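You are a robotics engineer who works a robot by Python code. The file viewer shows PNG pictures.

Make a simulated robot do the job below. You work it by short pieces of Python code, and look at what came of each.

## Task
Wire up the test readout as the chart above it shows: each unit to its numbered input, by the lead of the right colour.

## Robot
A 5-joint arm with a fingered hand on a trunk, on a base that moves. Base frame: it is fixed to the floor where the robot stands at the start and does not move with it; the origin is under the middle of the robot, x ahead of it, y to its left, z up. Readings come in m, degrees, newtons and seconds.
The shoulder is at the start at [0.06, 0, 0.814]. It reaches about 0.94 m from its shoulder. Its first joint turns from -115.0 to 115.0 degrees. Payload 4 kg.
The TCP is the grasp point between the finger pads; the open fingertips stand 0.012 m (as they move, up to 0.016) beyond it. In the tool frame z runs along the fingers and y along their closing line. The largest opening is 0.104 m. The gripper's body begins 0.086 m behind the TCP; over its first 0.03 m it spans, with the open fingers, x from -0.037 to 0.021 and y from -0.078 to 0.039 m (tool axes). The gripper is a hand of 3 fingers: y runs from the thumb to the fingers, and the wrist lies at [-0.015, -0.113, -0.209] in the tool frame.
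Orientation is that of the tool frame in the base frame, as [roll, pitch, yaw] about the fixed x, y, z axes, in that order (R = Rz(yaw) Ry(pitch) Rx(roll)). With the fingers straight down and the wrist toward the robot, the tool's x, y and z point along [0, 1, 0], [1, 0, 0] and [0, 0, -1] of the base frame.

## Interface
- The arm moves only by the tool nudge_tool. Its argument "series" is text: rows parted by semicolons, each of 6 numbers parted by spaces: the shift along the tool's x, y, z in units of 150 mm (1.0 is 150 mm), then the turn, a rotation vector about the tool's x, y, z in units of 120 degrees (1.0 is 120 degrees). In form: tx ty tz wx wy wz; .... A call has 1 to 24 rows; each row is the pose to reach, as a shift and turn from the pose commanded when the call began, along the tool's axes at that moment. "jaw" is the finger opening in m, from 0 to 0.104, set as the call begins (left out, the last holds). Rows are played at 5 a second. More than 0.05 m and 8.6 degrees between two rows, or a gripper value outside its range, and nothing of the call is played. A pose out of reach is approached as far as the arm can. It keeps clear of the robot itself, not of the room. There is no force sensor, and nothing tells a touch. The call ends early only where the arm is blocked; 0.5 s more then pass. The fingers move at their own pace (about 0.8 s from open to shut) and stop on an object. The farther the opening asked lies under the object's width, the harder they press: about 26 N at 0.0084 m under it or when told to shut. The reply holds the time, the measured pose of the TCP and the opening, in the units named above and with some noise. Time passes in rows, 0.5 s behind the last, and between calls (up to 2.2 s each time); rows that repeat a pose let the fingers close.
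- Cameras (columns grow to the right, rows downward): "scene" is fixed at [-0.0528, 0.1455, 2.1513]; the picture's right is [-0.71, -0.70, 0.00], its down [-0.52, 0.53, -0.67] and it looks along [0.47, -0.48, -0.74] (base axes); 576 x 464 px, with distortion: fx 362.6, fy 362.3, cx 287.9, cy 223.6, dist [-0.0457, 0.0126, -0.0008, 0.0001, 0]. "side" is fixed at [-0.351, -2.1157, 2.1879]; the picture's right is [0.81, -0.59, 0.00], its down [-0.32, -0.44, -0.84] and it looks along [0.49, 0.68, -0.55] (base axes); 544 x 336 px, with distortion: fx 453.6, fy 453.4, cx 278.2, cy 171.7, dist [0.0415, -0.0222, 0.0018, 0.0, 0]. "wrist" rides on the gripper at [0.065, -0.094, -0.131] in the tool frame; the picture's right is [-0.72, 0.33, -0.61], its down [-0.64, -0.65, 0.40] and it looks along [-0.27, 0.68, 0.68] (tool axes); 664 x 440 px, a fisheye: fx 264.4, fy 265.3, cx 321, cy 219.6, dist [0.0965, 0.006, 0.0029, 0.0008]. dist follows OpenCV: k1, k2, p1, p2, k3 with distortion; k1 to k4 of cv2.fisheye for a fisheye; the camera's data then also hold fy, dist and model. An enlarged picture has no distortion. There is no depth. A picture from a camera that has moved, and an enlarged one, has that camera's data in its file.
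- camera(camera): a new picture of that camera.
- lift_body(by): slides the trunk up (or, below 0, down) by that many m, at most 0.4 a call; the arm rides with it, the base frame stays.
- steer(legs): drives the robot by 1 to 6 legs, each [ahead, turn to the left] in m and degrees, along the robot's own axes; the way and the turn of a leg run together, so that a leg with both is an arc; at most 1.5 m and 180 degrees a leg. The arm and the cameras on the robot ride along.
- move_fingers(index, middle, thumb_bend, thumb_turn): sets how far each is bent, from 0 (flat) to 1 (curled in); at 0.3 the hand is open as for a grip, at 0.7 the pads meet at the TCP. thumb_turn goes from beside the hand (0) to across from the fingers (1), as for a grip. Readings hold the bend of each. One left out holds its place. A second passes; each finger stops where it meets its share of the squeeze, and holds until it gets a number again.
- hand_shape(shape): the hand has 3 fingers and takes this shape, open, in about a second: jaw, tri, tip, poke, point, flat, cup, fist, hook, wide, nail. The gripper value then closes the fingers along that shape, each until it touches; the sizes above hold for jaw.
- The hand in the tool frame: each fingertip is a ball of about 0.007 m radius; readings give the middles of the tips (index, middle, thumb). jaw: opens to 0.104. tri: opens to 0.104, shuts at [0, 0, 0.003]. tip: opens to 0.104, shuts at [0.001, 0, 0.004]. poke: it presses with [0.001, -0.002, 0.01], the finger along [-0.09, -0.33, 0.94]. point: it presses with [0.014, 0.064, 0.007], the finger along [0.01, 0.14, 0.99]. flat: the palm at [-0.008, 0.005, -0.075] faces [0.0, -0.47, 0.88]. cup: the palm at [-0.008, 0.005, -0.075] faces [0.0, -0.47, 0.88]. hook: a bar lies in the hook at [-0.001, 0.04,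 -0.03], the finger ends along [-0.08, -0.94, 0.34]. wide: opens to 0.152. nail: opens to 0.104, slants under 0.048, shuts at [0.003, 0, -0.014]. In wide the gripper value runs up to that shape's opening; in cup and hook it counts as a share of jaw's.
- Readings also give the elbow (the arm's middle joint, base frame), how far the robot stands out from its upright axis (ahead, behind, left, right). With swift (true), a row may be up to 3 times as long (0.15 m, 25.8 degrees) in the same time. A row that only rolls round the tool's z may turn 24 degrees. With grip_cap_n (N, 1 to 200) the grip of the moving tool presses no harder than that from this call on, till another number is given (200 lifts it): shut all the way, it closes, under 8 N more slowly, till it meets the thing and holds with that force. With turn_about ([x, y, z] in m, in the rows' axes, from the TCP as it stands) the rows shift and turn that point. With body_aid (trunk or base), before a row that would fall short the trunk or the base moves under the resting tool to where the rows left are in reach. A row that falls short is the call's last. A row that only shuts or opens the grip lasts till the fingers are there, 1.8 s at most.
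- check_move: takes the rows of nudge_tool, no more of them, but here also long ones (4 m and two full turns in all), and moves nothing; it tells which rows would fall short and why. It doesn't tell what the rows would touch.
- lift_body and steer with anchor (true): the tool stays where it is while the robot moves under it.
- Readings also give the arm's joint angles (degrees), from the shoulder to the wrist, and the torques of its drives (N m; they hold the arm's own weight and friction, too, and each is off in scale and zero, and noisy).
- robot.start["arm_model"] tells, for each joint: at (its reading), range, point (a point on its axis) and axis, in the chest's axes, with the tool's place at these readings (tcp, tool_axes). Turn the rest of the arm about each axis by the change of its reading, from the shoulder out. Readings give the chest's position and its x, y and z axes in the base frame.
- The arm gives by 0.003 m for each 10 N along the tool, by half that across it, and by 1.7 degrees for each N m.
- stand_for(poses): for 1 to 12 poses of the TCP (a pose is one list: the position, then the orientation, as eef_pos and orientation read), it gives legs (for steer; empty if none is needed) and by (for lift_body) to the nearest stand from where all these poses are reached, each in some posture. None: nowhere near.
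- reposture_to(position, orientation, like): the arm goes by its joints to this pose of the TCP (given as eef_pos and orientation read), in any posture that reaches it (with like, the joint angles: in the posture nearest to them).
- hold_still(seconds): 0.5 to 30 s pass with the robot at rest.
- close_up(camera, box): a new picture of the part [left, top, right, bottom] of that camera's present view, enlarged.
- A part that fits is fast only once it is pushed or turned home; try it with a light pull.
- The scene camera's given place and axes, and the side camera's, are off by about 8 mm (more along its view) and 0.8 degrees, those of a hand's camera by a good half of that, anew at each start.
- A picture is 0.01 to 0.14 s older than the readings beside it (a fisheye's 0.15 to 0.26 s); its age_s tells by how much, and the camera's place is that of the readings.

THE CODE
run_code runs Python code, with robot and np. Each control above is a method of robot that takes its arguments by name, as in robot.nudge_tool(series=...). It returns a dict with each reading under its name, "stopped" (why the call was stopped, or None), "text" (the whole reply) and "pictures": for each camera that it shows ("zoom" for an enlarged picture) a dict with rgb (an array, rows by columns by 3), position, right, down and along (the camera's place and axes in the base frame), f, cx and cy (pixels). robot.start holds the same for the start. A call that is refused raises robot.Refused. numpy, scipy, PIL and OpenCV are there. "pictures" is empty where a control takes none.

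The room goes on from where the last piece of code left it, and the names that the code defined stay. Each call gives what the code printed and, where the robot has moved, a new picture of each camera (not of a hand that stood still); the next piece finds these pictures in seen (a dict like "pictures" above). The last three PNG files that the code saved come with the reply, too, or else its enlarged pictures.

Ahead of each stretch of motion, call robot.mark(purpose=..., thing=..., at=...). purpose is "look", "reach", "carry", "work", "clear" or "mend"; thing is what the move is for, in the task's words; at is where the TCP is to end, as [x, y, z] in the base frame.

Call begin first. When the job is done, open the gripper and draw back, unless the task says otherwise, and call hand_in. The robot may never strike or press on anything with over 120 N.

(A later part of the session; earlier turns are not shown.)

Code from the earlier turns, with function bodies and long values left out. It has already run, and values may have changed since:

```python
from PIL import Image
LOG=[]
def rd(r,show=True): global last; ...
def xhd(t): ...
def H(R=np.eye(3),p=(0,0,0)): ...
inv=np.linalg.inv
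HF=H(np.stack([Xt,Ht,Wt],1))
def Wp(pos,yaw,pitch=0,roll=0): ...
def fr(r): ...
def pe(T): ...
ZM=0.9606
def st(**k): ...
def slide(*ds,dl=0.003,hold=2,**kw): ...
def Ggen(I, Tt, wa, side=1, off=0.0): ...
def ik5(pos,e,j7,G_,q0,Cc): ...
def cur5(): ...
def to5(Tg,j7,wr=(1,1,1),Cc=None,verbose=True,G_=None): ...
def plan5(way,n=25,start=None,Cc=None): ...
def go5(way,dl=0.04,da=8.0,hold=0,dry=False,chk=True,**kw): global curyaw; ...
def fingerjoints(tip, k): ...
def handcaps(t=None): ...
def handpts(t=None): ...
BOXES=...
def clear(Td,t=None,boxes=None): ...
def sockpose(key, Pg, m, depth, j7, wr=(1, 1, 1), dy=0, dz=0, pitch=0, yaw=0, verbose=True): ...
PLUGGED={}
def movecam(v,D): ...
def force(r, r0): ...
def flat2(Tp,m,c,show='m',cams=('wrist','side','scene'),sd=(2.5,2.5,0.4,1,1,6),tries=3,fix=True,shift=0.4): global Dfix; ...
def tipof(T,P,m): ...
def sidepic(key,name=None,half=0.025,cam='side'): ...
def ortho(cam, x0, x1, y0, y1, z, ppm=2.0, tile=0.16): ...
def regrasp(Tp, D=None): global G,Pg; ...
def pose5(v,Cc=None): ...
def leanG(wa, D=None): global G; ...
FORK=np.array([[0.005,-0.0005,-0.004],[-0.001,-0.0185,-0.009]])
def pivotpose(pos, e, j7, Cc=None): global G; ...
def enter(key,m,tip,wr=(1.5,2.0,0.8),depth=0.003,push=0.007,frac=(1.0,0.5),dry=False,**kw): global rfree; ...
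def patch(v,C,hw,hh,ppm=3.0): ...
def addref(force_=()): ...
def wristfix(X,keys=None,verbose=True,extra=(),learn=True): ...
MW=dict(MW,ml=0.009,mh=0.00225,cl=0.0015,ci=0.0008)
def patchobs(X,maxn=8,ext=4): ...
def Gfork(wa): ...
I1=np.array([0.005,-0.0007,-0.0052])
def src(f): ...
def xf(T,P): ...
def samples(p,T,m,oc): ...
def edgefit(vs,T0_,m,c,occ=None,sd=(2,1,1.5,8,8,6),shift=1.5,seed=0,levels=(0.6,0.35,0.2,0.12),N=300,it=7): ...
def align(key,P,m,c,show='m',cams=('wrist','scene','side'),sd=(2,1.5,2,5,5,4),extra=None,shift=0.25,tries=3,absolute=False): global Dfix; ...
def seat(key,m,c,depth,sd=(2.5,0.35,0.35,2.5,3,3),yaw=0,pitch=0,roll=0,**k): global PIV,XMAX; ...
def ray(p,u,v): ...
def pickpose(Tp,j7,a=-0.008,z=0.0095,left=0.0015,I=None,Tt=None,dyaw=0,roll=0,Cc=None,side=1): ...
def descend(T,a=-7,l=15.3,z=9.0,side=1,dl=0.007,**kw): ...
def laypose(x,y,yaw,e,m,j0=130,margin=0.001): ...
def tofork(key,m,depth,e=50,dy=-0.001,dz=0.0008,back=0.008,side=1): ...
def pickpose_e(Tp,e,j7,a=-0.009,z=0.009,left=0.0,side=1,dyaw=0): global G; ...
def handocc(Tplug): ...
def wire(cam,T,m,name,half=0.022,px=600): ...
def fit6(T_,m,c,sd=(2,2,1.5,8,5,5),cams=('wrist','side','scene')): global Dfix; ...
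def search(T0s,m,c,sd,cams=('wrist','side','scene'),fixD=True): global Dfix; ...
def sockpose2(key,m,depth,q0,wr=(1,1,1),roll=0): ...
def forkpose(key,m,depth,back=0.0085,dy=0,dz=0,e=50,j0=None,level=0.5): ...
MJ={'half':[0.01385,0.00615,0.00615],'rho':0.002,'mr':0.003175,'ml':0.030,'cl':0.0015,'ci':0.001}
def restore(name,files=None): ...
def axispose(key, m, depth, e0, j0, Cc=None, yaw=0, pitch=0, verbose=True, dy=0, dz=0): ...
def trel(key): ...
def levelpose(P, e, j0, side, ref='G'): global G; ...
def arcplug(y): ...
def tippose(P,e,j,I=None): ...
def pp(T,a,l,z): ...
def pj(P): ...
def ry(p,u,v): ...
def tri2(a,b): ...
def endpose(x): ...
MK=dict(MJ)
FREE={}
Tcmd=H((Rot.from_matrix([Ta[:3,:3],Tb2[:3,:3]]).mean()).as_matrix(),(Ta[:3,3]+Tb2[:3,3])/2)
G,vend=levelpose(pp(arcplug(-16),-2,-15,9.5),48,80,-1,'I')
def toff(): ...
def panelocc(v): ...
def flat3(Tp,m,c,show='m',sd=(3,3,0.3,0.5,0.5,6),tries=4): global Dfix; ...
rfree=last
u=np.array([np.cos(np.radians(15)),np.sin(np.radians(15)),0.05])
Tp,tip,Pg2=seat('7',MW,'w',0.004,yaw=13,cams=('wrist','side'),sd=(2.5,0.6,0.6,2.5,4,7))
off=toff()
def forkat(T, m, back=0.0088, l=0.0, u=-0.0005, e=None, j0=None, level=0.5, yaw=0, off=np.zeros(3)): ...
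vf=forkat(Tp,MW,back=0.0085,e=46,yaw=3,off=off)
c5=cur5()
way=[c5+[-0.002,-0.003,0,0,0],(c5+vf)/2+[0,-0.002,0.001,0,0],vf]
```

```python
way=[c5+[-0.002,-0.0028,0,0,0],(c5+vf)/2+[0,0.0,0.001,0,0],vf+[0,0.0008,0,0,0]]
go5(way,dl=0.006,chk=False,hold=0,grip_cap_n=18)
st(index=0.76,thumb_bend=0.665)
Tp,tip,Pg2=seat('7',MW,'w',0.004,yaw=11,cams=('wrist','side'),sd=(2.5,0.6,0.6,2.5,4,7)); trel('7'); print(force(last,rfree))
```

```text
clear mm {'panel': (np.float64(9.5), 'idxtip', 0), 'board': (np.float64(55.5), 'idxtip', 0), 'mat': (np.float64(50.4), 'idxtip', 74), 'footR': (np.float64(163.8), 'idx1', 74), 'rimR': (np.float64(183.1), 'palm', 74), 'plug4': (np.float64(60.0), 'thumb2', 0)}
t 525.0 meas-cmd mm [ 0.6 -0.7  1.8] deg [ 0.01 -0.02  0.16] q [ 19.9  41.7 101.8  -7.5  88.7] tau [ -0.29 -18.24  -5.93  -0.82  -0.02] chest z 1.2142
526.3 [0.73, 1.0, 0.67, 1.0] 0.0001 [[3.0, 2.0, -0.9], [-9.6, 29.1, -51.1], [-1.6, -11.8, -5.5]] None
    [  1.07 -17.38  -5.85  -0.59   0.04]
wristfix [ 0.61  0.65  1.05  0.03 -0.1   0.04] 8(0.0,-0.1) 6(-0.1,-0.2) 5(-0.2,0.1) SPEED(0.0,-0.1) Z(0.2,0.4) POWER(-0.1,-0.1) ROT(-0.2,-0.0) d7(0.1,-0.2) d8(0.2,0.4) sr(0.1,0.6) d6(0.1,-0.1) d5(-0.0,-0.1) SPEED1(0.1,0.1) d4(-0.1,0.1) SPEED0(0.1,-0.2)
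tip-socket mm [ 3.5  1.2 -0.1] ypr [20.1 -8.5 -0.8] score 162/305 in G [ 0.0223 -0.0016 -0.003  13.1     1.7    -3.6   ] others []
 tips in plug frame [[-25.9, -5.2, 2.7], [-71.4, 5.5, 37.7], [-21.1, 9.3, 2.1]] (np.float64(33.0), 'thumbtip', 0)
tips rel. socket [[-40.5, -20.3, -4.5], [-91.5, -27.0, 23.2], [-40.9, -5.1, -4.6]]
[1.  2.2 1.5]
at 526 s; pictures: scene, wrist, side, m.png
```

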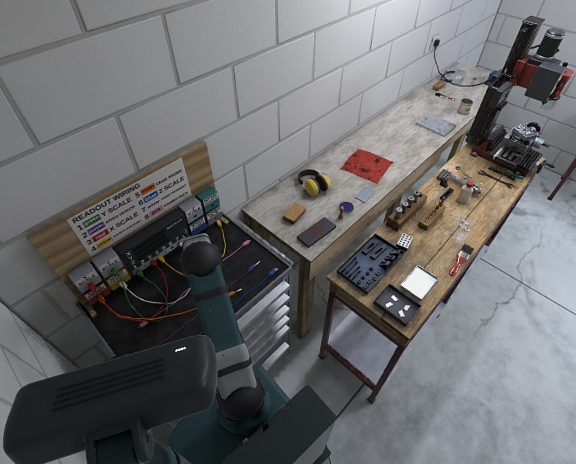

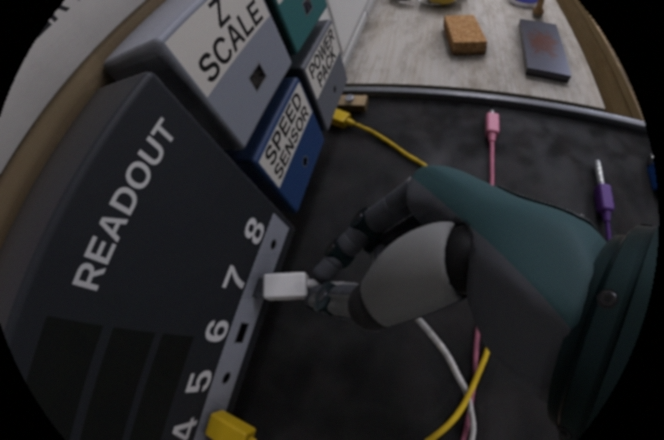

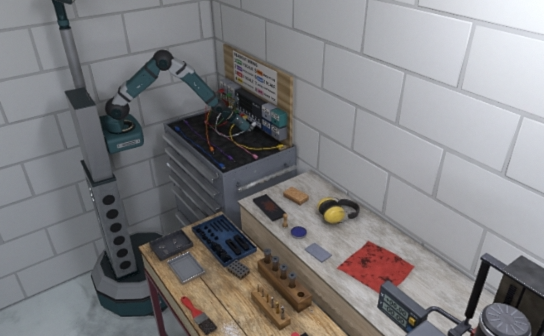

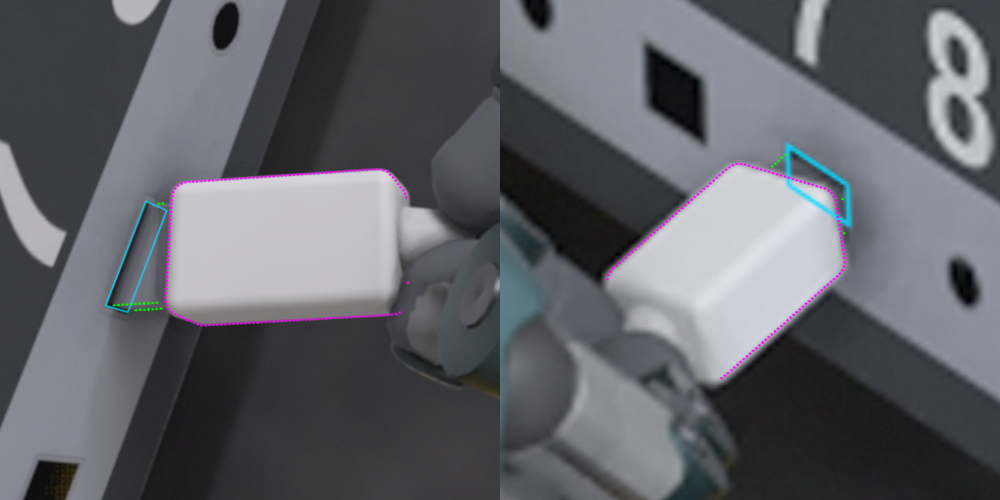

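```python
slide([0.0003,0.008,0.004],[0.0005,0.006,0.0012],dl=0.003,hold=2); fr(last); print('F',force(last,rfree))
Tp,tip,Pg2=seat('7',MW,'w',0.0045,yaw=3,cams=('wrist','side'),sd=(2.5,0.6,0.6,2.5,4,7)); trel('7')
```

```text
t 528.0 meas-cmd mm [-2.5 -0.6  2.4] deg [ 0.4  -0.19  0.58] q [ 18.9  40.3 103.2  -7.5  89.3] tau [ -1.44 -19.23  -7.06  -1.24   0.08] chest z 1.2144
528.0 [0.74, 1.0, 0.63, 1.0] 0.0001 [[2.8, 0.9, -2.7], [-9.6, 29.1, -51.1], [-0.4, -13.1, -7.2]] None
F [-1.3 -1.  -1.3]
wristfix [ 0.16 -0.87  0.14 -0.01 -0.12 -0.08] 8(0.0,-0.2) 6(0.1,-0.2) 5(-0.4,0.4) SPEED(-0.0,-0.2) Z(0.0,0.4) POWER(-0.1,-0.1) d7(0.1,-0.2) d8(0.1,0.4) d6(0.1,-0.2) sr(0.1,0.6) d5(-0.1,-0.2) SPEED1(0.0,0.1) d4(-0.0,0.1) SPEED0(0.0,-0.2)
tip-socket mm [3.3 0.6 0. ] ypr [ 1.5 -0.8  1.5] score 165/302 in G [ 0.0214 -0.0062 -0.0039 -6.3     8.     -4.9   ] others [(164, [3.4, 0.5, -0.3], [1.4, 0.1, 1.6])]
 tips in plug frame [[-23.4, -7.1, 2.0], [-73.5, -13.9, 29.2], [-22.5, 7.9, 2.5]] (np.float64(34.0), 'thumbtip', 0)
tips rel. socket [[-42.9, -7.8, 1.2], [-93.1, -16.6, 27.6], [-42.3, 7.2, 2.2]]
at 528 s; pictures: scene, wrist, side, m.png
```

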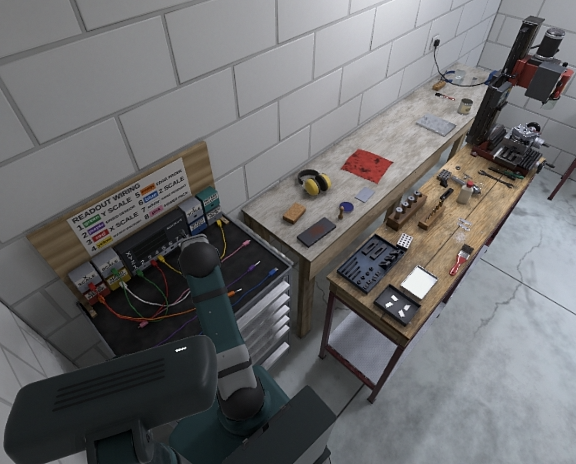

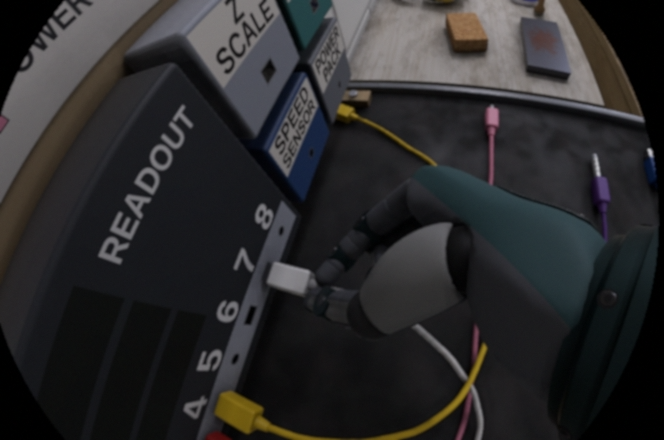

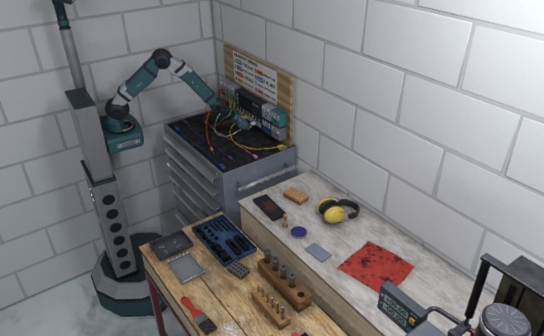

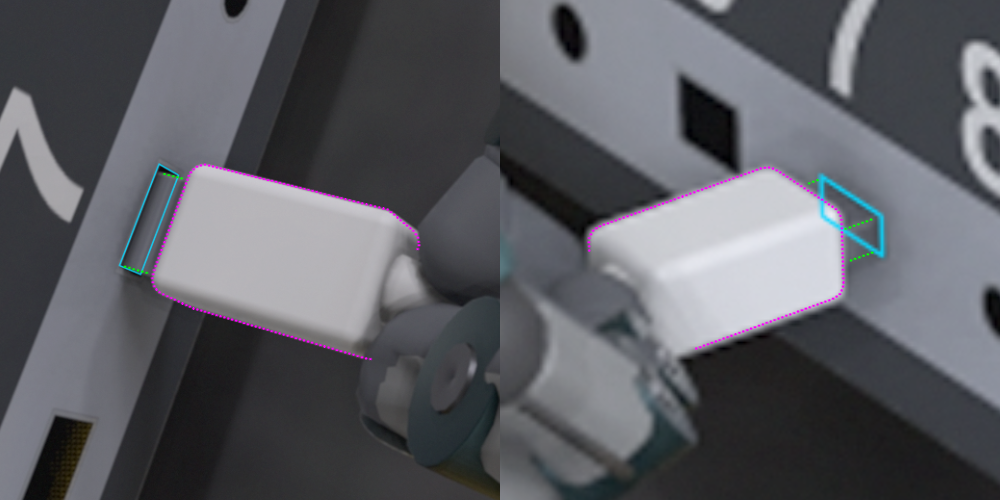

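```python
robot.mark(purpose='work',thing='press white lead plug home in input 7',at=[float(x) for x in Tcmd[:3,3]+[0.013,0,0]])
slide([0.003,0.0003,-0.0012],[0.009,0.0003,-0.0003],dl=0.003,hold=1); fr(last); print('F',force(last,rfree))
Tp,tip,Pg2=seat('7',MW,'w',0.007,yaw=0,cams=('wrist','side'),sd=(3,0.4,0.4,2.5,4,5)); trel('7')
```

```text
t 529.6 meas-cmd mm [-9.3  0.1  1.1] deg [ 0.79 -0.03  0.76] q [ 18.5  41.5 101.4  -6.4  89.6] tau [ -6.05 -23.08 -12.67  -3.53   0.39] chest z 1.2145
529.6 [0.76, 1.0, 0.7, 1.0] 0.0034 [[5.2, -0.8, -8.2], [-9.6, 29.1, -51.1], [-0.2, -17.7, -6.6]] None
F [-14.7  -3.6  -4.1]
wristfix [ 0.93 -0.19  0.94 -0.07 -0.07  0.04] 6(0.1,-0.3) 8(0.0,-0.2) 5(-0.4,0.3) SPEED(-0.1,-0.1) Z(-0.0,0.4) POWER(-0.1,-0.2) d7(0.0,-0.2) d6(0.1,-0.2) d8(0.2,0.4) sr(0.1,0.5) d5(-0.0,-0.2) SPEED1(0.1,0.1) d4(-0.0,0.1) SPEED0(0.1,-0.2)
tip-socket mm [ 7.2 -0.3 -0.4] ypr [-6.2  2.1 -0.9] score 145/267 in G [  0.02    -0.0055  -0.001  -14.7      9.6     -8.9   ] others []
 tips in plug frame [[-22.0, -8.2, 3.6], [-69.9, -25.3, 22.4], [-19.5, 8.9, -1.1]] (np.float64(26.5), 'thumbtip', 0)
tips rel. socket [[-38.1, -3.5, 4.9], [-86.9, -15.1, 25.7], [-34.1, 13.1, -0.1]]
at 530 s; pictures: scene, wrist, side, m.png
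```

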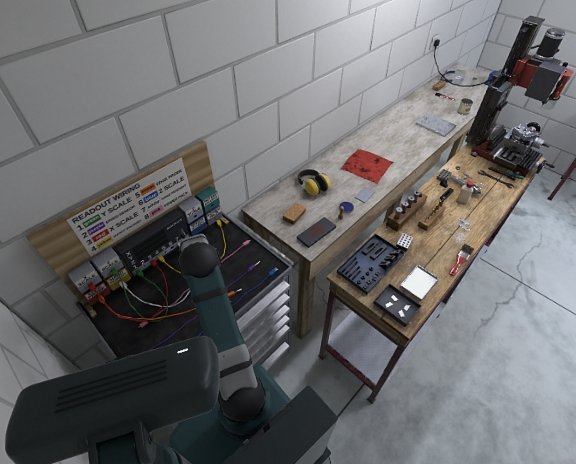

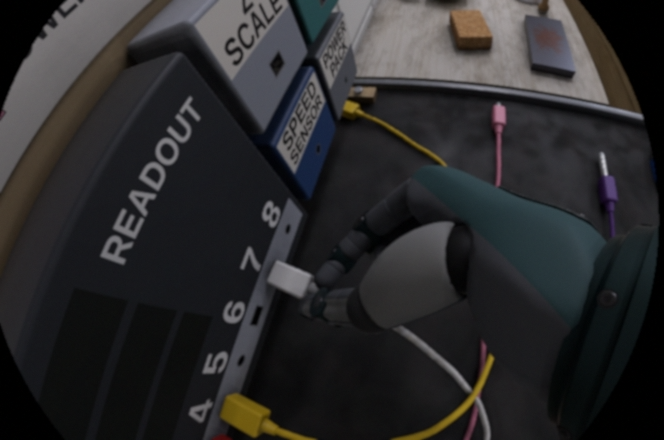

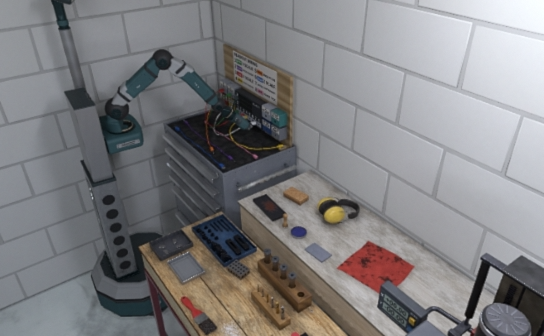

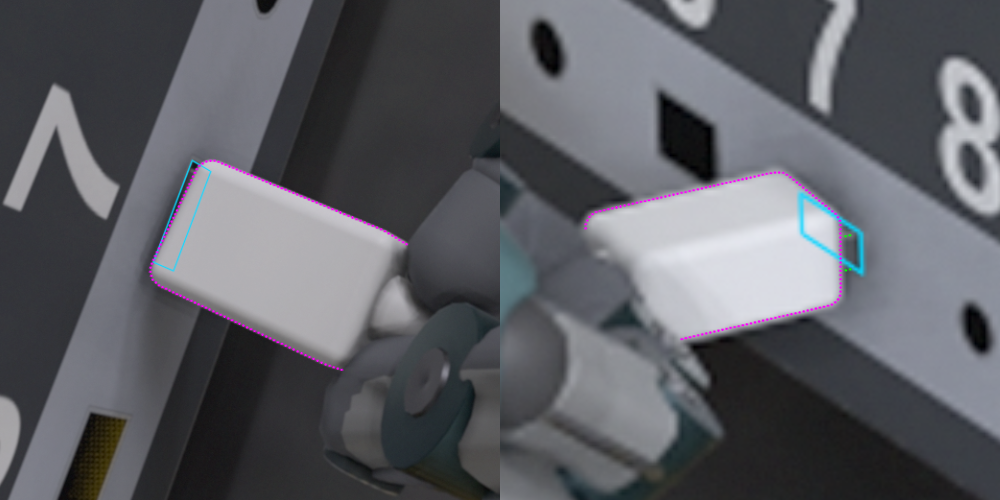

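```python
slide([0.001,-0.003,-0.0008],[0.0035,-0.0008,-0.0003],dl=0.002,hold=1); fr(last); print('F',force(last,rfree))
Tp,tip,Pg2=seat('7',MW,'w',0.009,yaw=0,cams=('wrist','side'),sd=(2,0.4,0.4,2.5,4,5)); trel('7')
```

```text
t 530.9 meas-cmd mm [-9.4  0.4  1. ] deg [ 0.75 -0.12  0.76] q [ 18.6  42.2 100.4  -6.2  89.5] tau [ -7.75 -23.79 -14.48  -4.17   0.47] chest z 1.2145
530.9 [0.76, 1.0, 0.62, 1.0] 0.0031 [[4.2, -0.9, -9.4], [-9.6, 29.1, -51.1], [-1.2, -16.9, -8.1]] None
F [-19.9  -4.4  -3.8]
wristfix [ 0.8   0.12 -0.73  0.15 -0.08 -0.02] 6(0.1,-0.3) 8(0.1,-0.2) 5(-0.4,0.3) SPEED(-0.0,-0.2) Z(0.0,0.6) POWER(-0.2,-0.2) d7(0.0,-0.2) d6(0.1,-0.2) d8(0.2,0.4) sr(0.1,0.6) d5(0.0,-0.1) SPEED1(-0.0,0.1) d4(-0.1,0.1) SPEED0(0.0,-0.2)
tip-socket mm [ 9.  -0.2 -0.2] ypr [-4.   1.6 -1.6] score 137/257 in G [  0.0182  -0.0024   0.0018 -12.4      9.6     -9.4   ] others []
 tips in plug frame [[-20.9, -8.9, 0.9], [-67.9, -25.1, 19.7], [-18.3, 7.3, -3.2]] (np.float64(24.0), 'thumbtip', 0)
tips rel. socket [[-35.3, -6.0, 2.2], [-82.7, -18.3, 22.7], [-31.7, 9.9, -2.5]]
at 531 s; pictures: scene, wrist, side, m.png
```

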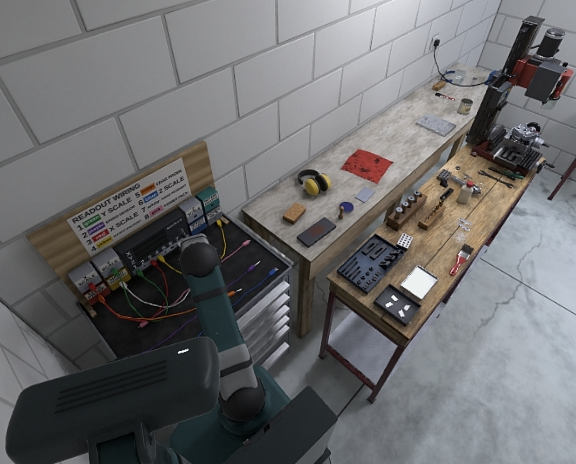

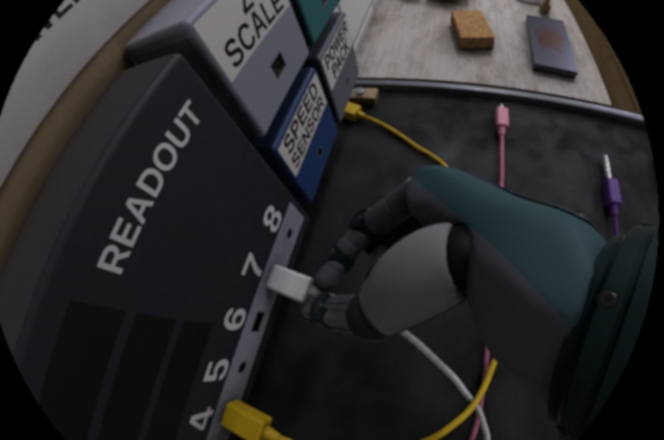

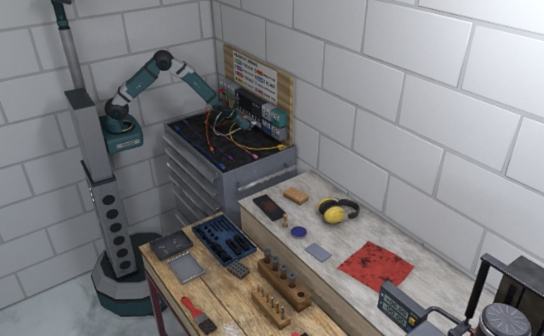

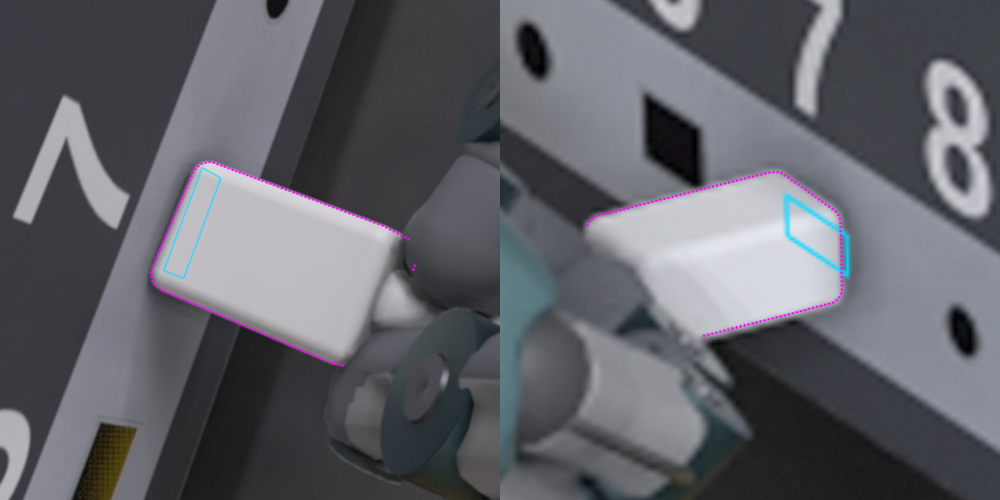

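```python
slide([0.001,-0.003,-0.0005],dl=0.0015,hold=1); fr(last); print('F',force(last,rfree))
Tp,tip,Pg2=seat('7',MW,'w',0.0095,yaw=0,cams=('wrist','side'),sd=(2,0.4,0.4,2.5,4,5)); trel('7')
```

```text
t 531.8 meas-cmd mm [-10.5   2.    0.5] deg [0.59 0.06 0.75] q [ 18.7  42.4 100.1  -6.1  89.4] tau [ -8.29 -23.84 -14.73  -4.29   0.52] chest z 1.2144
531.8 [0.76, 1.0, 0.62, 1.0] 0.0031 [[4.2, -0.9, -9.4], [-9.6, 29.1, -51.1], [-1.2, -16.9, -8.1]] None
F [-21.2  -4.6  -3.5]
wristfix [-0.25 -0.5   1.12  0.03 -0.1  -0.08] 6(0.1,-0.3) 8(0.0,-0.1) 5(-0.3,0.2) SPEED(-0.0,-0.1) Z(-0.0,0.5) POWER(-0.1,-0.2) d7(0.1,-0.2) d6(0.1,-0.1) d8(0.1,0.4) sr(0.1,0.5) d5(-0.0,-0.1) SPEED1(0.1,0.1) d4(-0.1,0.1) SPEED0(0.1,-0.2)
tip-socket mm [ 9.5  0.4 -0.1] ypr [-0.9  0.   1.6] score 138/267 in G [ 0.0197 -0.0015  0.0002 -9.      8.3    -5.4   ] others [(136, [9.4, 0.1, -0.2], [-1.2, 0.8, -2.2])]
 tips in plug frame [[-22.8, -8.9, 3.4], [-70.1, -21.2, 24.4], [-19.5, 6.9, -1.8]] (np.float64(24.1), 'thumbtip', 0)
tips rel. socket [[-36.4, -7.9, 3.0], [-83.8, -20.1, 23.7], [-32.8, 7.9, -1.7]]
at 532 s; pictures: scene, wrist, side, m.png
```

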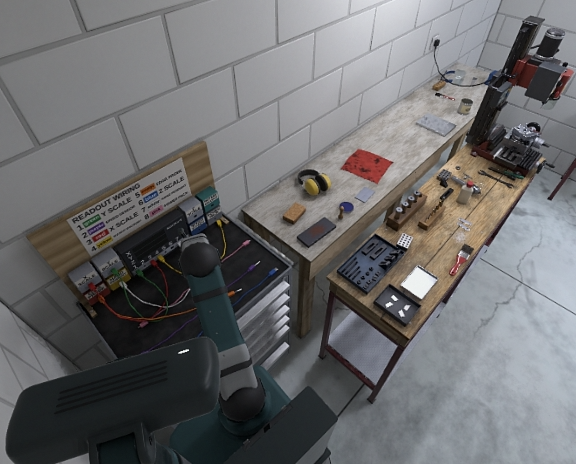

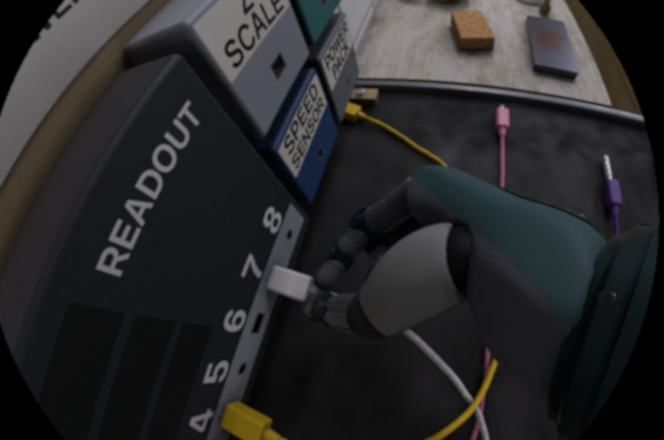

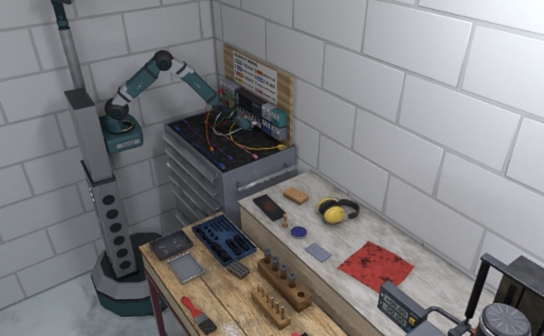

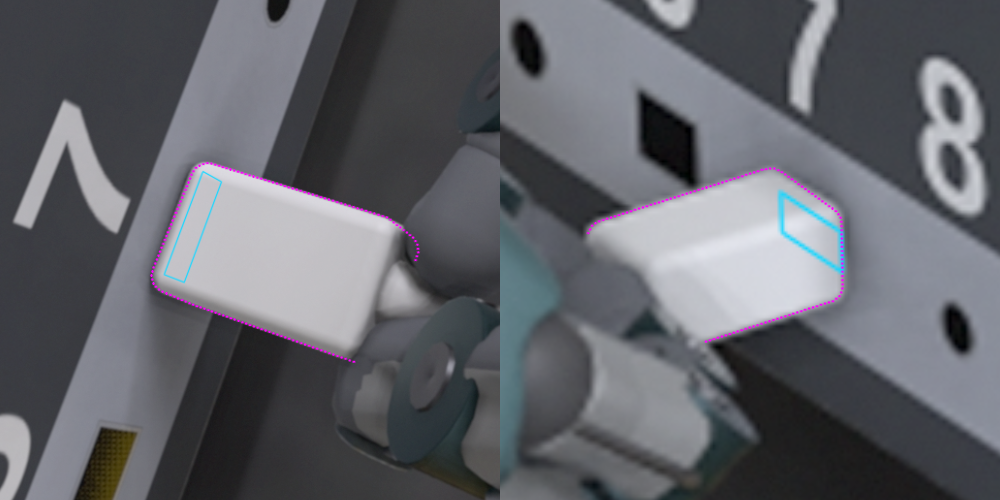

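```python
robot.mark(purpose='work',thing='light pull on white lead plug in input 7',at=[float(x) for x in Tcmd[:3,3]+[-0.015,0,0]])
slide([-0.0155,0.002,0],dl=0.004,hold=1); fr(last); print('F',force(last,rfree))
Tp,tip,Pg2=seat('7',MW,'w',0.0095,yaw=0,cams=('wrist','side'),sd=(2,0.4,0.4,2.5,4,5)); trel('7')
```

```text
t 533.3 meas-cmd mm [2.1 0.3 1.8] deg [ 0.17 -0.2   0.57] q [ 19.1  41.4 101.8  -7.2  89.1] tau [  2.43 -17.58  -4.11   0.06  -0.05] chest z 1.2137
533.3 [0.75, 1.0, 0.64, 1.0] 0.0009 [[4.6, 0.0, -7.5], [-9.6, 29.1, -51.1], [0.5, -15.0, -7.5]] None
F [ 7.7  1.9 -0.6]
wristfix [-1.02  0.37  0.68  0.05 -0.08  0.01] 6(0.1,-0.2) 8(0.0,-0.2) 5(-0.3,0.4) SPEED(-0.0,-0.1) Z(-0.0,0.4) POWER(-0.2,-0.2) d7(0.0,-0.2) d6(0.1,-0.1) d8(0.2,0.4) sr(0.1,0.5) d5(-0.0,-0.1) SPEED1(0.1,0.1) d4(-0.1,0.1) SPEED0(0.0,-0.2)
tip-socket mm [8.9 0.5 0.1] ypr [ 4.1 -1.3  1.4] score 147/271 in G [ 0.0222 -0.005  -0.0011 -3.8     7.7    -4.4   ] others []
 tips in plug frame [[-25.4, -5.2, 3.9], [-74.1, -11.6, 26.9], [-21.1, 9.4, 0.4]] (np.float64(26.2), 'thumbtip', 0)
tips rel. socket [[-39.0, -8.2, 2.8], [-87.6, -18.7, 24.5], [-35.7, 6.7, -0.3]]
at 533 s; pictures: scene, wrist, side, m.png
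```

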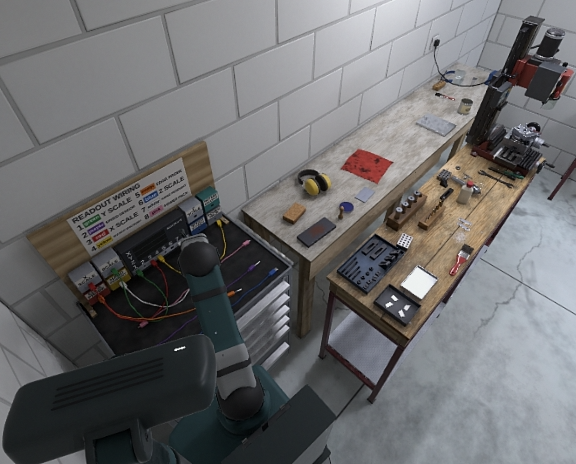

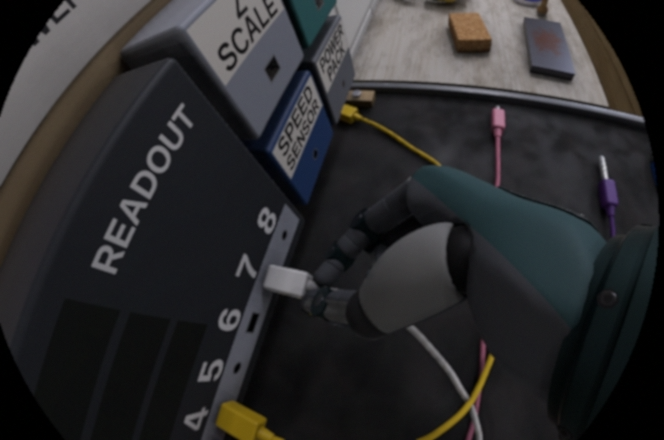

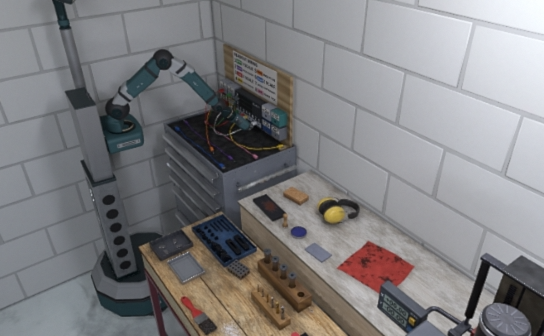

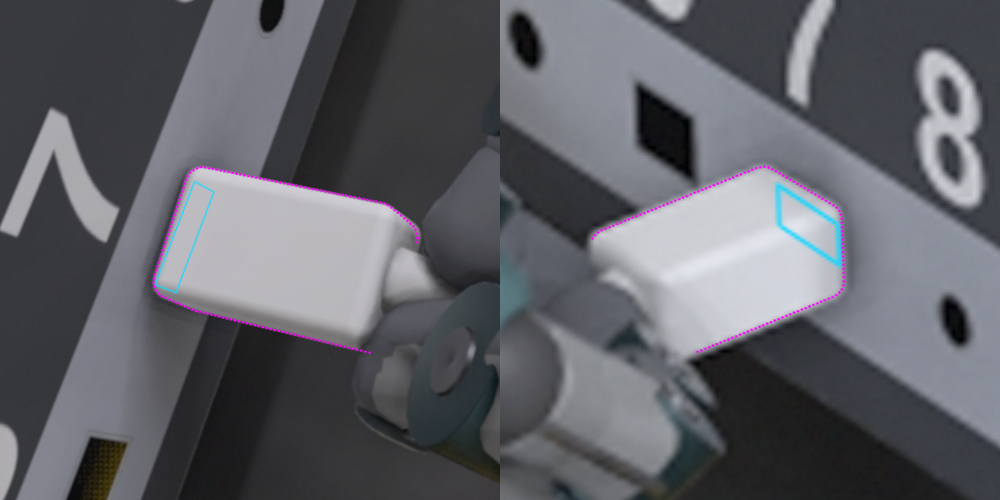

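```python
slide([0.004,0.001,0],[0.007,-0.0015,0],[-0.007,0.0015,0],dl=0.004,hold=0); fr(last); print('F',force(last,rfree))
robot.mark(purpose='clear',thing='let go of the white lead plug in input 7',at=[float(x) for x in Tcmd[:3,3]])
st(index=0.72,thumb_bend=0.47)
Tp,tip,Pg2=seat('7',MW,'w',0.0095,yaw=0,cams=('wrist','side'),sd=(2,0.4,0.4,2.5,4,5)); trel('7')
PLUGGED['7']='w'; BOXES['plug7']=([0.853,-0.2058-0.008,1.023],[0.9,-0.2058+0.008,1.037])
b=ortho('side',0.52,0.92,-0.48,0.24,ZM+0.006,1.8); a=ortho('scene',0.52,0.92,-0.48,0.24,ZM+0.006,1.8)
Image.fromarray(np.vstack([a,b])).save('a.png')
```

```text
t 535.0 meas-cmd mm [-2.1 -0.3  2. ] deg [ 0.4  -0.19  0.48] q [ 18.9  41.5 101.5  -7.1  89.3] tau [ -1.01 -18.49  -6.82  -1.22   0.04] chest z 1.2139
535.0 [0.75, 1.0, 0.64, 1.0] 0.001 [[6.0, -0.3, -5.6], [-9.6, 29.1, -51.1], [0.9, -14.3, -7.0]] None
F [-2.  -0.1 -0. ]
536.4 [0.7, 1.0, 0.51, 1.0] 0.0319 [[5.5, 4.8, 7.5], [-9.6, 29.1, -51.1], [0.3, -31.4, -21.7]] None
    [ -0.19 -19.    -5.75  -0.8    0.01]
wristfix [ 1.04  0.15  0.59  0.03 -0.1  -0.07] 6(0.0,-0.3) 8(0.0,-0.2) 5(-0.4,0.3) SPEED(-0.0,-0.1) Z(0.0,0.5) POWER(-0.1,-0.2) d7(0.0,-0.2) d6(0.1,-0.2) d8(0.1,0.4) sr(0.1,0.6) d5(-0.0,-0.1) SPEED1(0.1,0.2) d4(-0.0,0.1) SPEED0(0.0,-0.2)
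tip-socket mm [9.  0.2 0.2] ypr [ 0.6 -2.8  1.7] score 151/284 in G [ 0.0199 -0.004  -0.0019 -7.1     5.9    -4.9   ] others []
 tips in plug frame [[-14.9, -16.7, -4.7], [-70.2, -16.8, 29.8], [-21.3, 26.7, 11.4]] (np.float64(21.9), 'idxtip', 0)
tips rel. socket [[-28.4, -16.8, -6.8], [-85.3, -18.4, 24.9], [-36.0, 26.1, 10.2]]
at 536 s; pictures: scene, wrist, side, m.png, a.png
```

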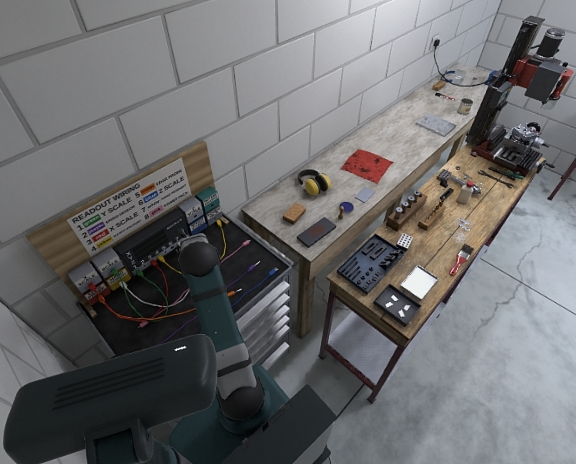

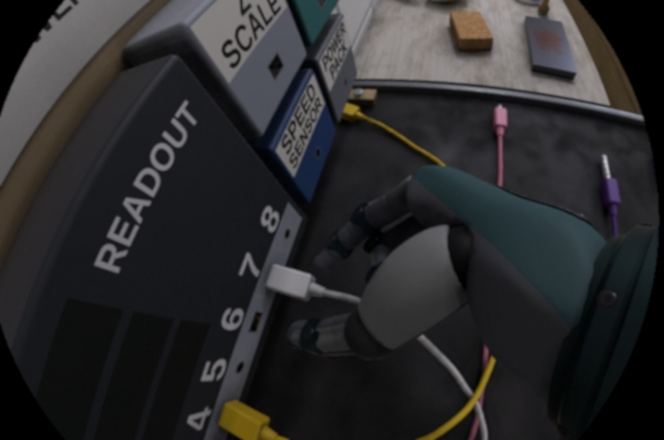

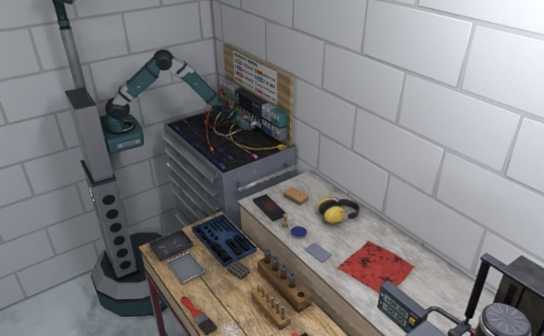

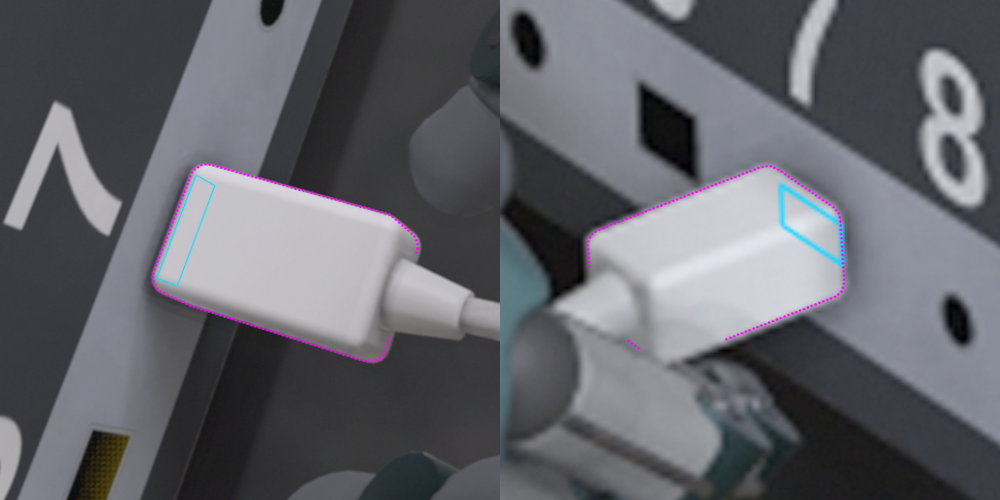

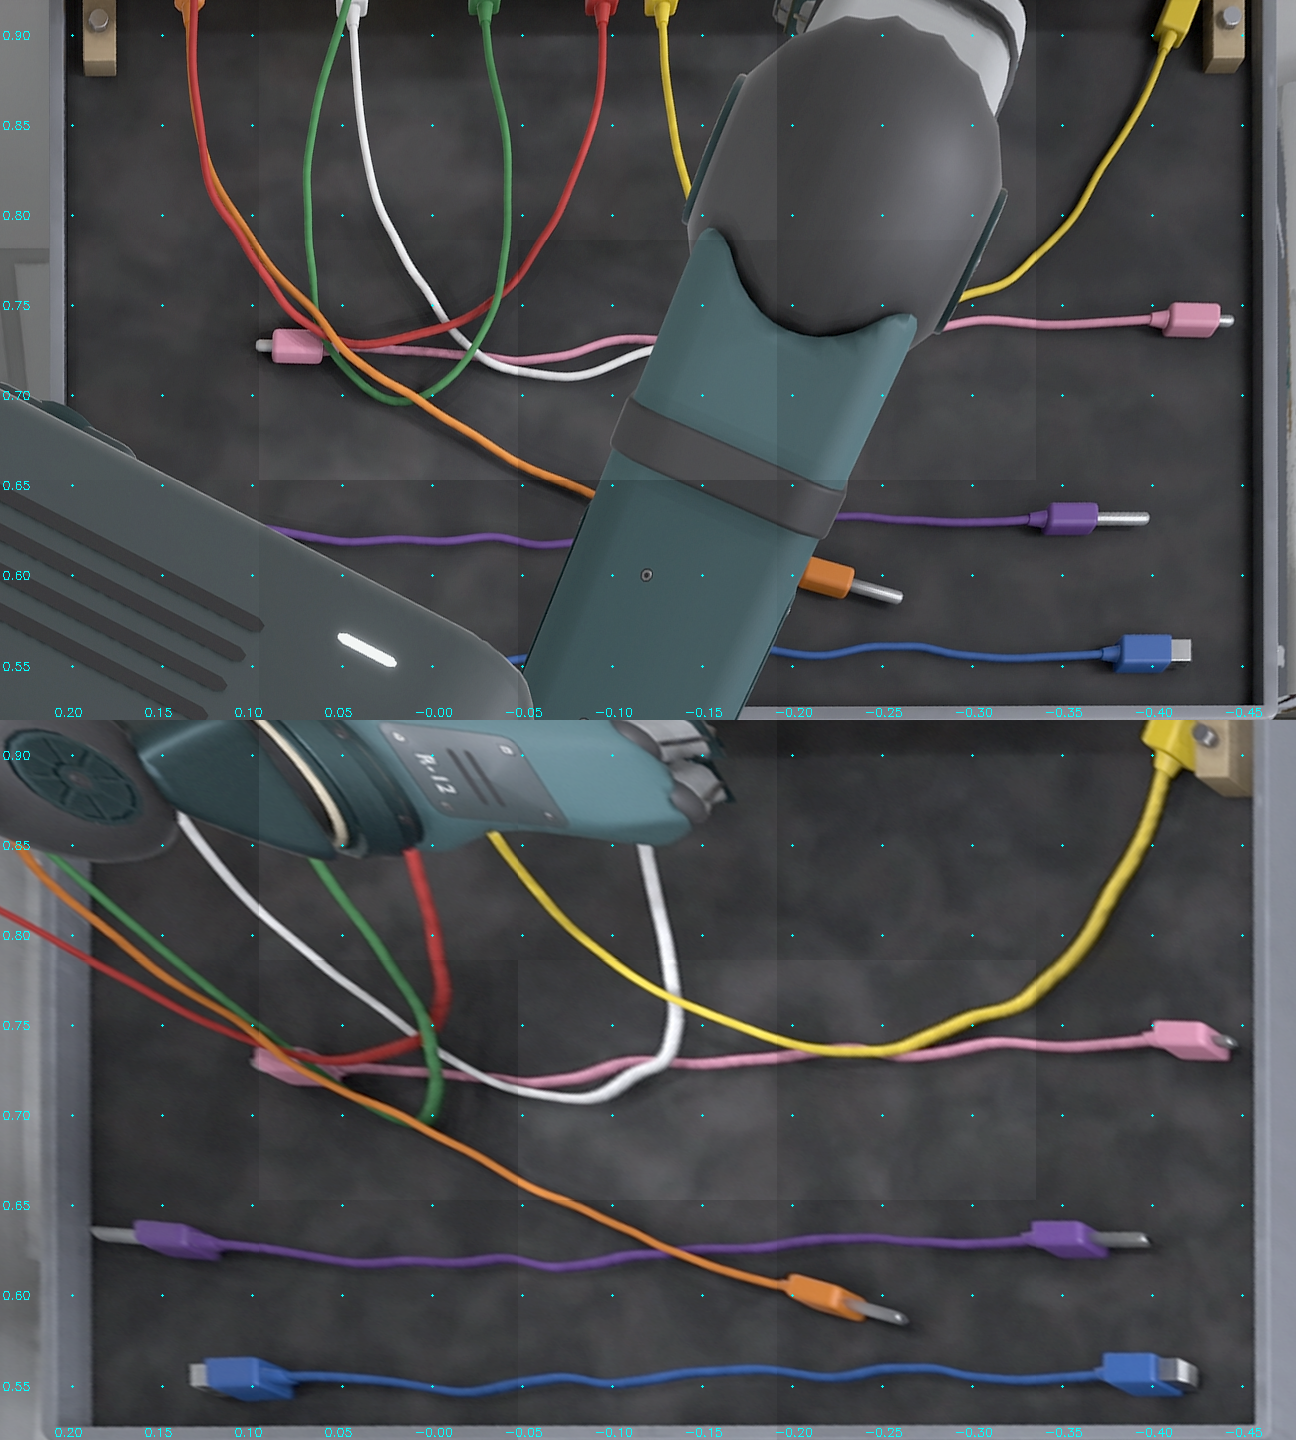

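```python
Gfork=G.copy(); c5f=cur5(); tcur=xhd(last['fingertips'])
TJ=np.array([[0.0055,0.0005,-0.002],[-0.0096,0.0291,-0.0511],[-0.003,-0.0185,-0.009]])
Tk=FREE['kR']
def near(T,t=TJ,lim=40): return {k:(float(c[0]),c[1]) for k,c in clear([T] if np.ndim(T)==2 else T,t).items() if c[0]<lim}
G,vk=pickpose(Tk,-80,a=-0.009,z=0.0088,left=0,side=1); print(near(pose5(vk),xhd(last['fingertips'])*0+[I1,TJ[1],[-0.003,-0.036,-0.0235]]))
Gk=G.copy(); Pg=H(p=[0.009,0,-0.0026])
for e in (vk[3],58,52,45,38):
    G,v=levelpose(vk[:3],e,-70,1); print('e',round(e),np.round(v[3:],1),pe(pose5(v)@G)[3:],near(pose5(v)))
    for key,m,d in (('POWER',MK,0.010),('SPEED',MJ,0.02)):
        vv,T=axispose(key,m,d,e,0,verbose=False); print('    ',key,np.round(vv[3:],1),pe(T@G@Pg)[3:],near(T))
G=Gfork
```

```text
wa 0.28 residual 0.0 deg e,j7 [ 62.9 -29. ] q [ 34.7  57.2  67.9  27.8 -29. ] G [  0.7423  -0.4126   0.9694 -91.3      0.       0.    ]
{'mat': (1.8, 'idxtip'), 'rimR': (20.9, 'mid1')}
e 63 [ 62.9 -29. ] [-91.3   0.    0. ] {'mat': (-1.1, 'thumbtip'), 'rimR': (20.9, 'mid1')}
     POWER [  71.2 -114. ] [ -0.    0.  -31.2] {'panel': (-3.4, 'mid1')}
     SPEED [  72.1 -108.2] [ -0.    0.  -29.1] {'panel': (6.7, 'mid1'), 'plug7': (5.8, 'idx1')}
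e 58 [ 58.  -39.7] [-81.2   0.    0. ] {'mat': (-0.6, 'idxtip'), 'rimR': (28.9, 'thumbtip')}
     POWER [  63.5 -118.4] [  0.    0.  -36.4] {'panel': (-0.3, 'mid1')}
     SPEED [  64.8 -112.2] [ -0.    0.  -33.4] {'panel': (9.8, 'mid1'), 'plug7': (2.2, 'idx1')}
e 52 [ 52.  -48.1] [-73.7   0.    0. ] {'mat': (-0.5, 'idxtip'), 'rimR': (28.4, 'thumbtip')}
     POWER [  55.1 -124.2] [ -0.   0. -43.] {'panel': (3.2, 'mid1')}
     SPEED [  56.9 -117.4] [ -0.    0.  -38.8] {'panel': (13.3, 'mid1'), 'plug7': (-0.0, 'mid1')}
e 45 [ 45.  -54.9] [-68.1   0.    0. ] {'mat': (-0.3, 'idxtip'), 'rimR': (28.1, 'thumbtip')}
     POWER [  45.7 -132.3] [ -0.    0.  -52.1] {'panel': (7.3, 'mid1'), 'mat': (33.5, 'idx1')}
     SPEED [  48.3 -124.6] [ -0.    0.  -46.2] {'panel': (17.4, 'mid1'), 'mat': (38.5, 'idx1'), 'plug7': (-1.3, 'mid1')}
e 38 [ 38. -60.] [-64.4   0.    0. ] {'mat': (-0.0, 'idxtip'), 'rimR': (28.1, 'thumbtip')}
     POWER [-31.4 133.4] [  -0.    -0.  -167.2] {'panel': (9.1, 'thumbtip'), 'mat': (-129.2, 'wrist'), 'footR': (-4.6, 'mid1'), 'rimR': (3.4, 'idx1')}
     SPEED [-35.8 125.1] [  -0.    -0.  -175.3] {'panel': (19.2, 'thumbtip'), 'mat': (-136.6, 'wrist')}
at 536 s; pictures: none, as the robot has not moved
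```

```python
G,vk=levelpose(pp(Tk,-12,14.5,8.8),57,-45,1,'I'); print(vk,pe(pose5(vk)@G)); c5=cur5()
off=toff()
way=[c5+[-0.008,0,0.028,0,0],[0.80,-0.29,1.07,51,45],[0.755,-0.39,1.03,56,-22],vk+[0.003,0,0.022,0,0]-np.r_[off,0,0]]
Td=go5(way,dry=True)
robot.mark(purpose='reach',thing='right plug of the pink lead',at=[float(x) for x in pose5(vk)[:3,3]])
go5(way,dl=0.03,chk=False)
st(index=0.753,thumb_bend=0.47)
Tk2=flat2(Tk,MK,'k',sd=(2,2,0.4,1,1,4))
```

```text
[  0.7421  -0.4126   0.9694  57.     -41.3236] [  0.7421  -0.4126   0.9694 -79.7      0.       0.    ]
ok True worst mm 0.0 qmin [ 19.  35.  76.  -7. -41.] qmax [ 34.  52. 104.  21.  89.] end [  0.7455  -0.4127   0.9885 -79.5     -0.       0.    ]
clear mm {'panel': (np.float64(20.1), 'idxtip', 0), 'board': (np.float64(66.1), 'idxtip', 0), 'mat': (np.float64(12.3), 'idxtip', 99), 'footR': (np.float64(70.2), 'idx1', 99), 'rimR': (np.float64(35.1), 'idxtip', 99), 'plug4': (np.float64(51.0), 'thumbtip', 0), 'plug7': (np.float64(1.6), 'idxtip', 1)}
clear mm {'panel': (np.float64(20.1), 'idxtip', 0), 'board': (np.float64(66.1), 'idxtip', 0), 'mat': (np.float64(12.3), 'idxtip', 99), 'footR': (np.float64(70.2), 'idx1', 99), 'rimR': (np.float64(35.1), 'idxtip', 99), 'plug4': (np.float64(51.0), 'thumbtip', 0), 'plug7': (np.float64(1.6), 'idxtip', 1)}
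t 540.5 meas-cmd mm [-0.5  0.8  1.4] deg [ 0.18  0.09 -0.13] q [ 33.5  52.2  75.6  19.3 -41.1] tau [ -0.38 -21.03  -6.77  -0.6    0.12] chest z 1.2138
541.4 [0.75, 1.0, 0.52, 1.0] 0.0204 [[4.5, -0.7, -5.4], [-9.6, 29.1, -51.1], [0.3, -31.4, -21.7]] None
    [ -0.3  -21.67  -7.06  -0.55   0.09]
wristfix [ 0.14  0.7  -0.56 -0.05  0.09  0.09] POWER(-0.0,-0.0)
plug [  0.7427  -0.4219   0.967  -91.7      0.2     -2.    ] score 145/409 [array([-0.4,  0.4]), array([0.1, 0.6])] []
 tips in plug frame [[-13.9, 16.0, 23.2], [-10.7, -18.9, 24.7]] above mat [29.1 31.7] true-cmd [-0.4  1.7  0.9]
at 541 s; pictures: scene, wrist, side, m.png
```

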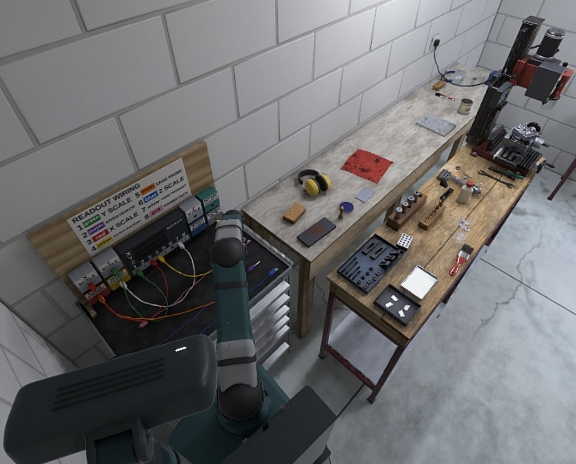

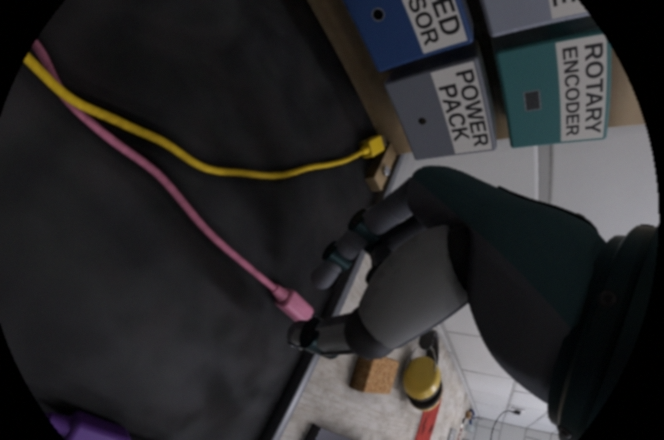

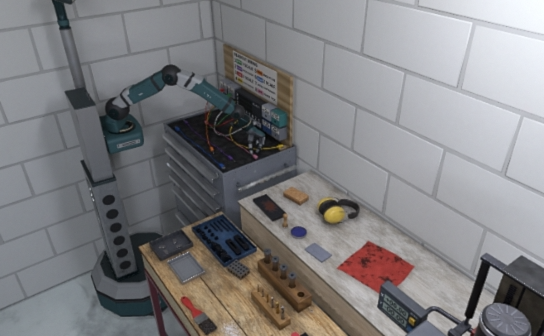

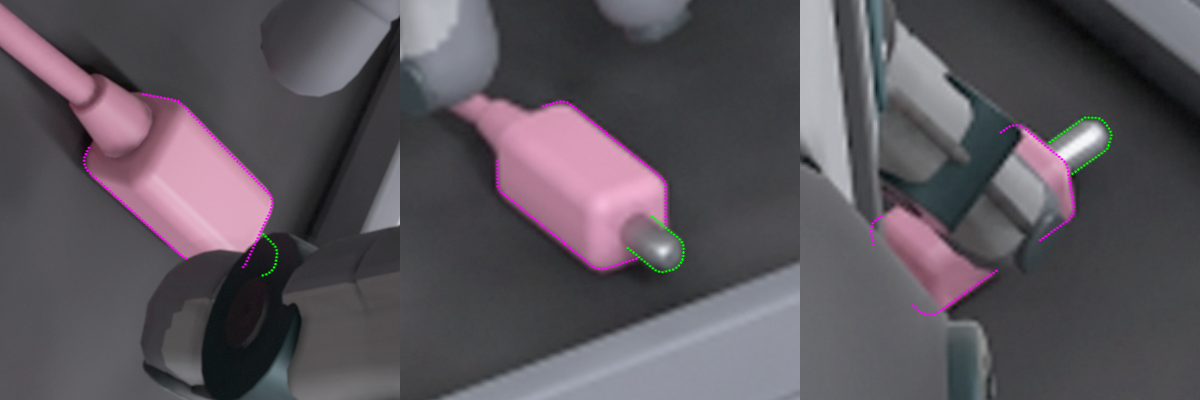

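```python
descend(Tk2,a=-10.5,l=14.0,z=9.5,side=1,grip_cap_n=15)
st(index=0.757,thumb_bend=0.66)
Tk3=flat2(Tk2@Wp([0,0,0],4),MK,'k',sd=(2.5,2.5,0.8,3,3,6),tries=4)
regrasp(Tk3,Dfix); print(force(last,LOG[-3]))
```

```text
t 542.7 meas-cmd mm [-0.7  0.5  0.6] deg [ 0.17 -0.   -0.29] q [ 33.8  54.2  75.3  17.6 -41.2] tau [  0.02 -21.56  -7.22  -0.49   0.04] chest z 1.2138
543.9 [0.74, 1.0, 0.68, 1.0] 0.0074 [[4.3, 2.3, -1.0], [-9.6, 29.1, -51.1], [-3.3, -18.5, -7.7]] None
    [ -0.11 -20.97  -6.25  -0.66   0.08]
wristfix [-0.21 -0.35 -0.18  0.02  0.01 -0.04] POWER(-0.0,0.0)
plug [  0.7533  -0.4246   0.9673 -79.      -3.      -3.8   ] score 42/181 [array([ 0.1, -0.1])] [(11, [0.7522, -0.4196, 0.9668, -95.2, -0.7, -2.7]), (11, [0.7521, -0.4196, 0.9668, -95.1, -0.6, -2.6]), (11, [0.7521, -0.4196, 0.9668, -95.2, -0.6, -2.9])]
 tips in plug frame [[-8.2, 10.9, 1.6], [-5.2, -12.0, -0.3]] above mat [7.1 6.9] true-cmd [-0.2  0.6  0.4]
w in plug frame [ 0.369  0.408 -0.835] pinch a,u [-6.7  0.6]
[-0.8  1.1  2.4]
at 544 s; pictures: scene, wrist, side, m.png
```

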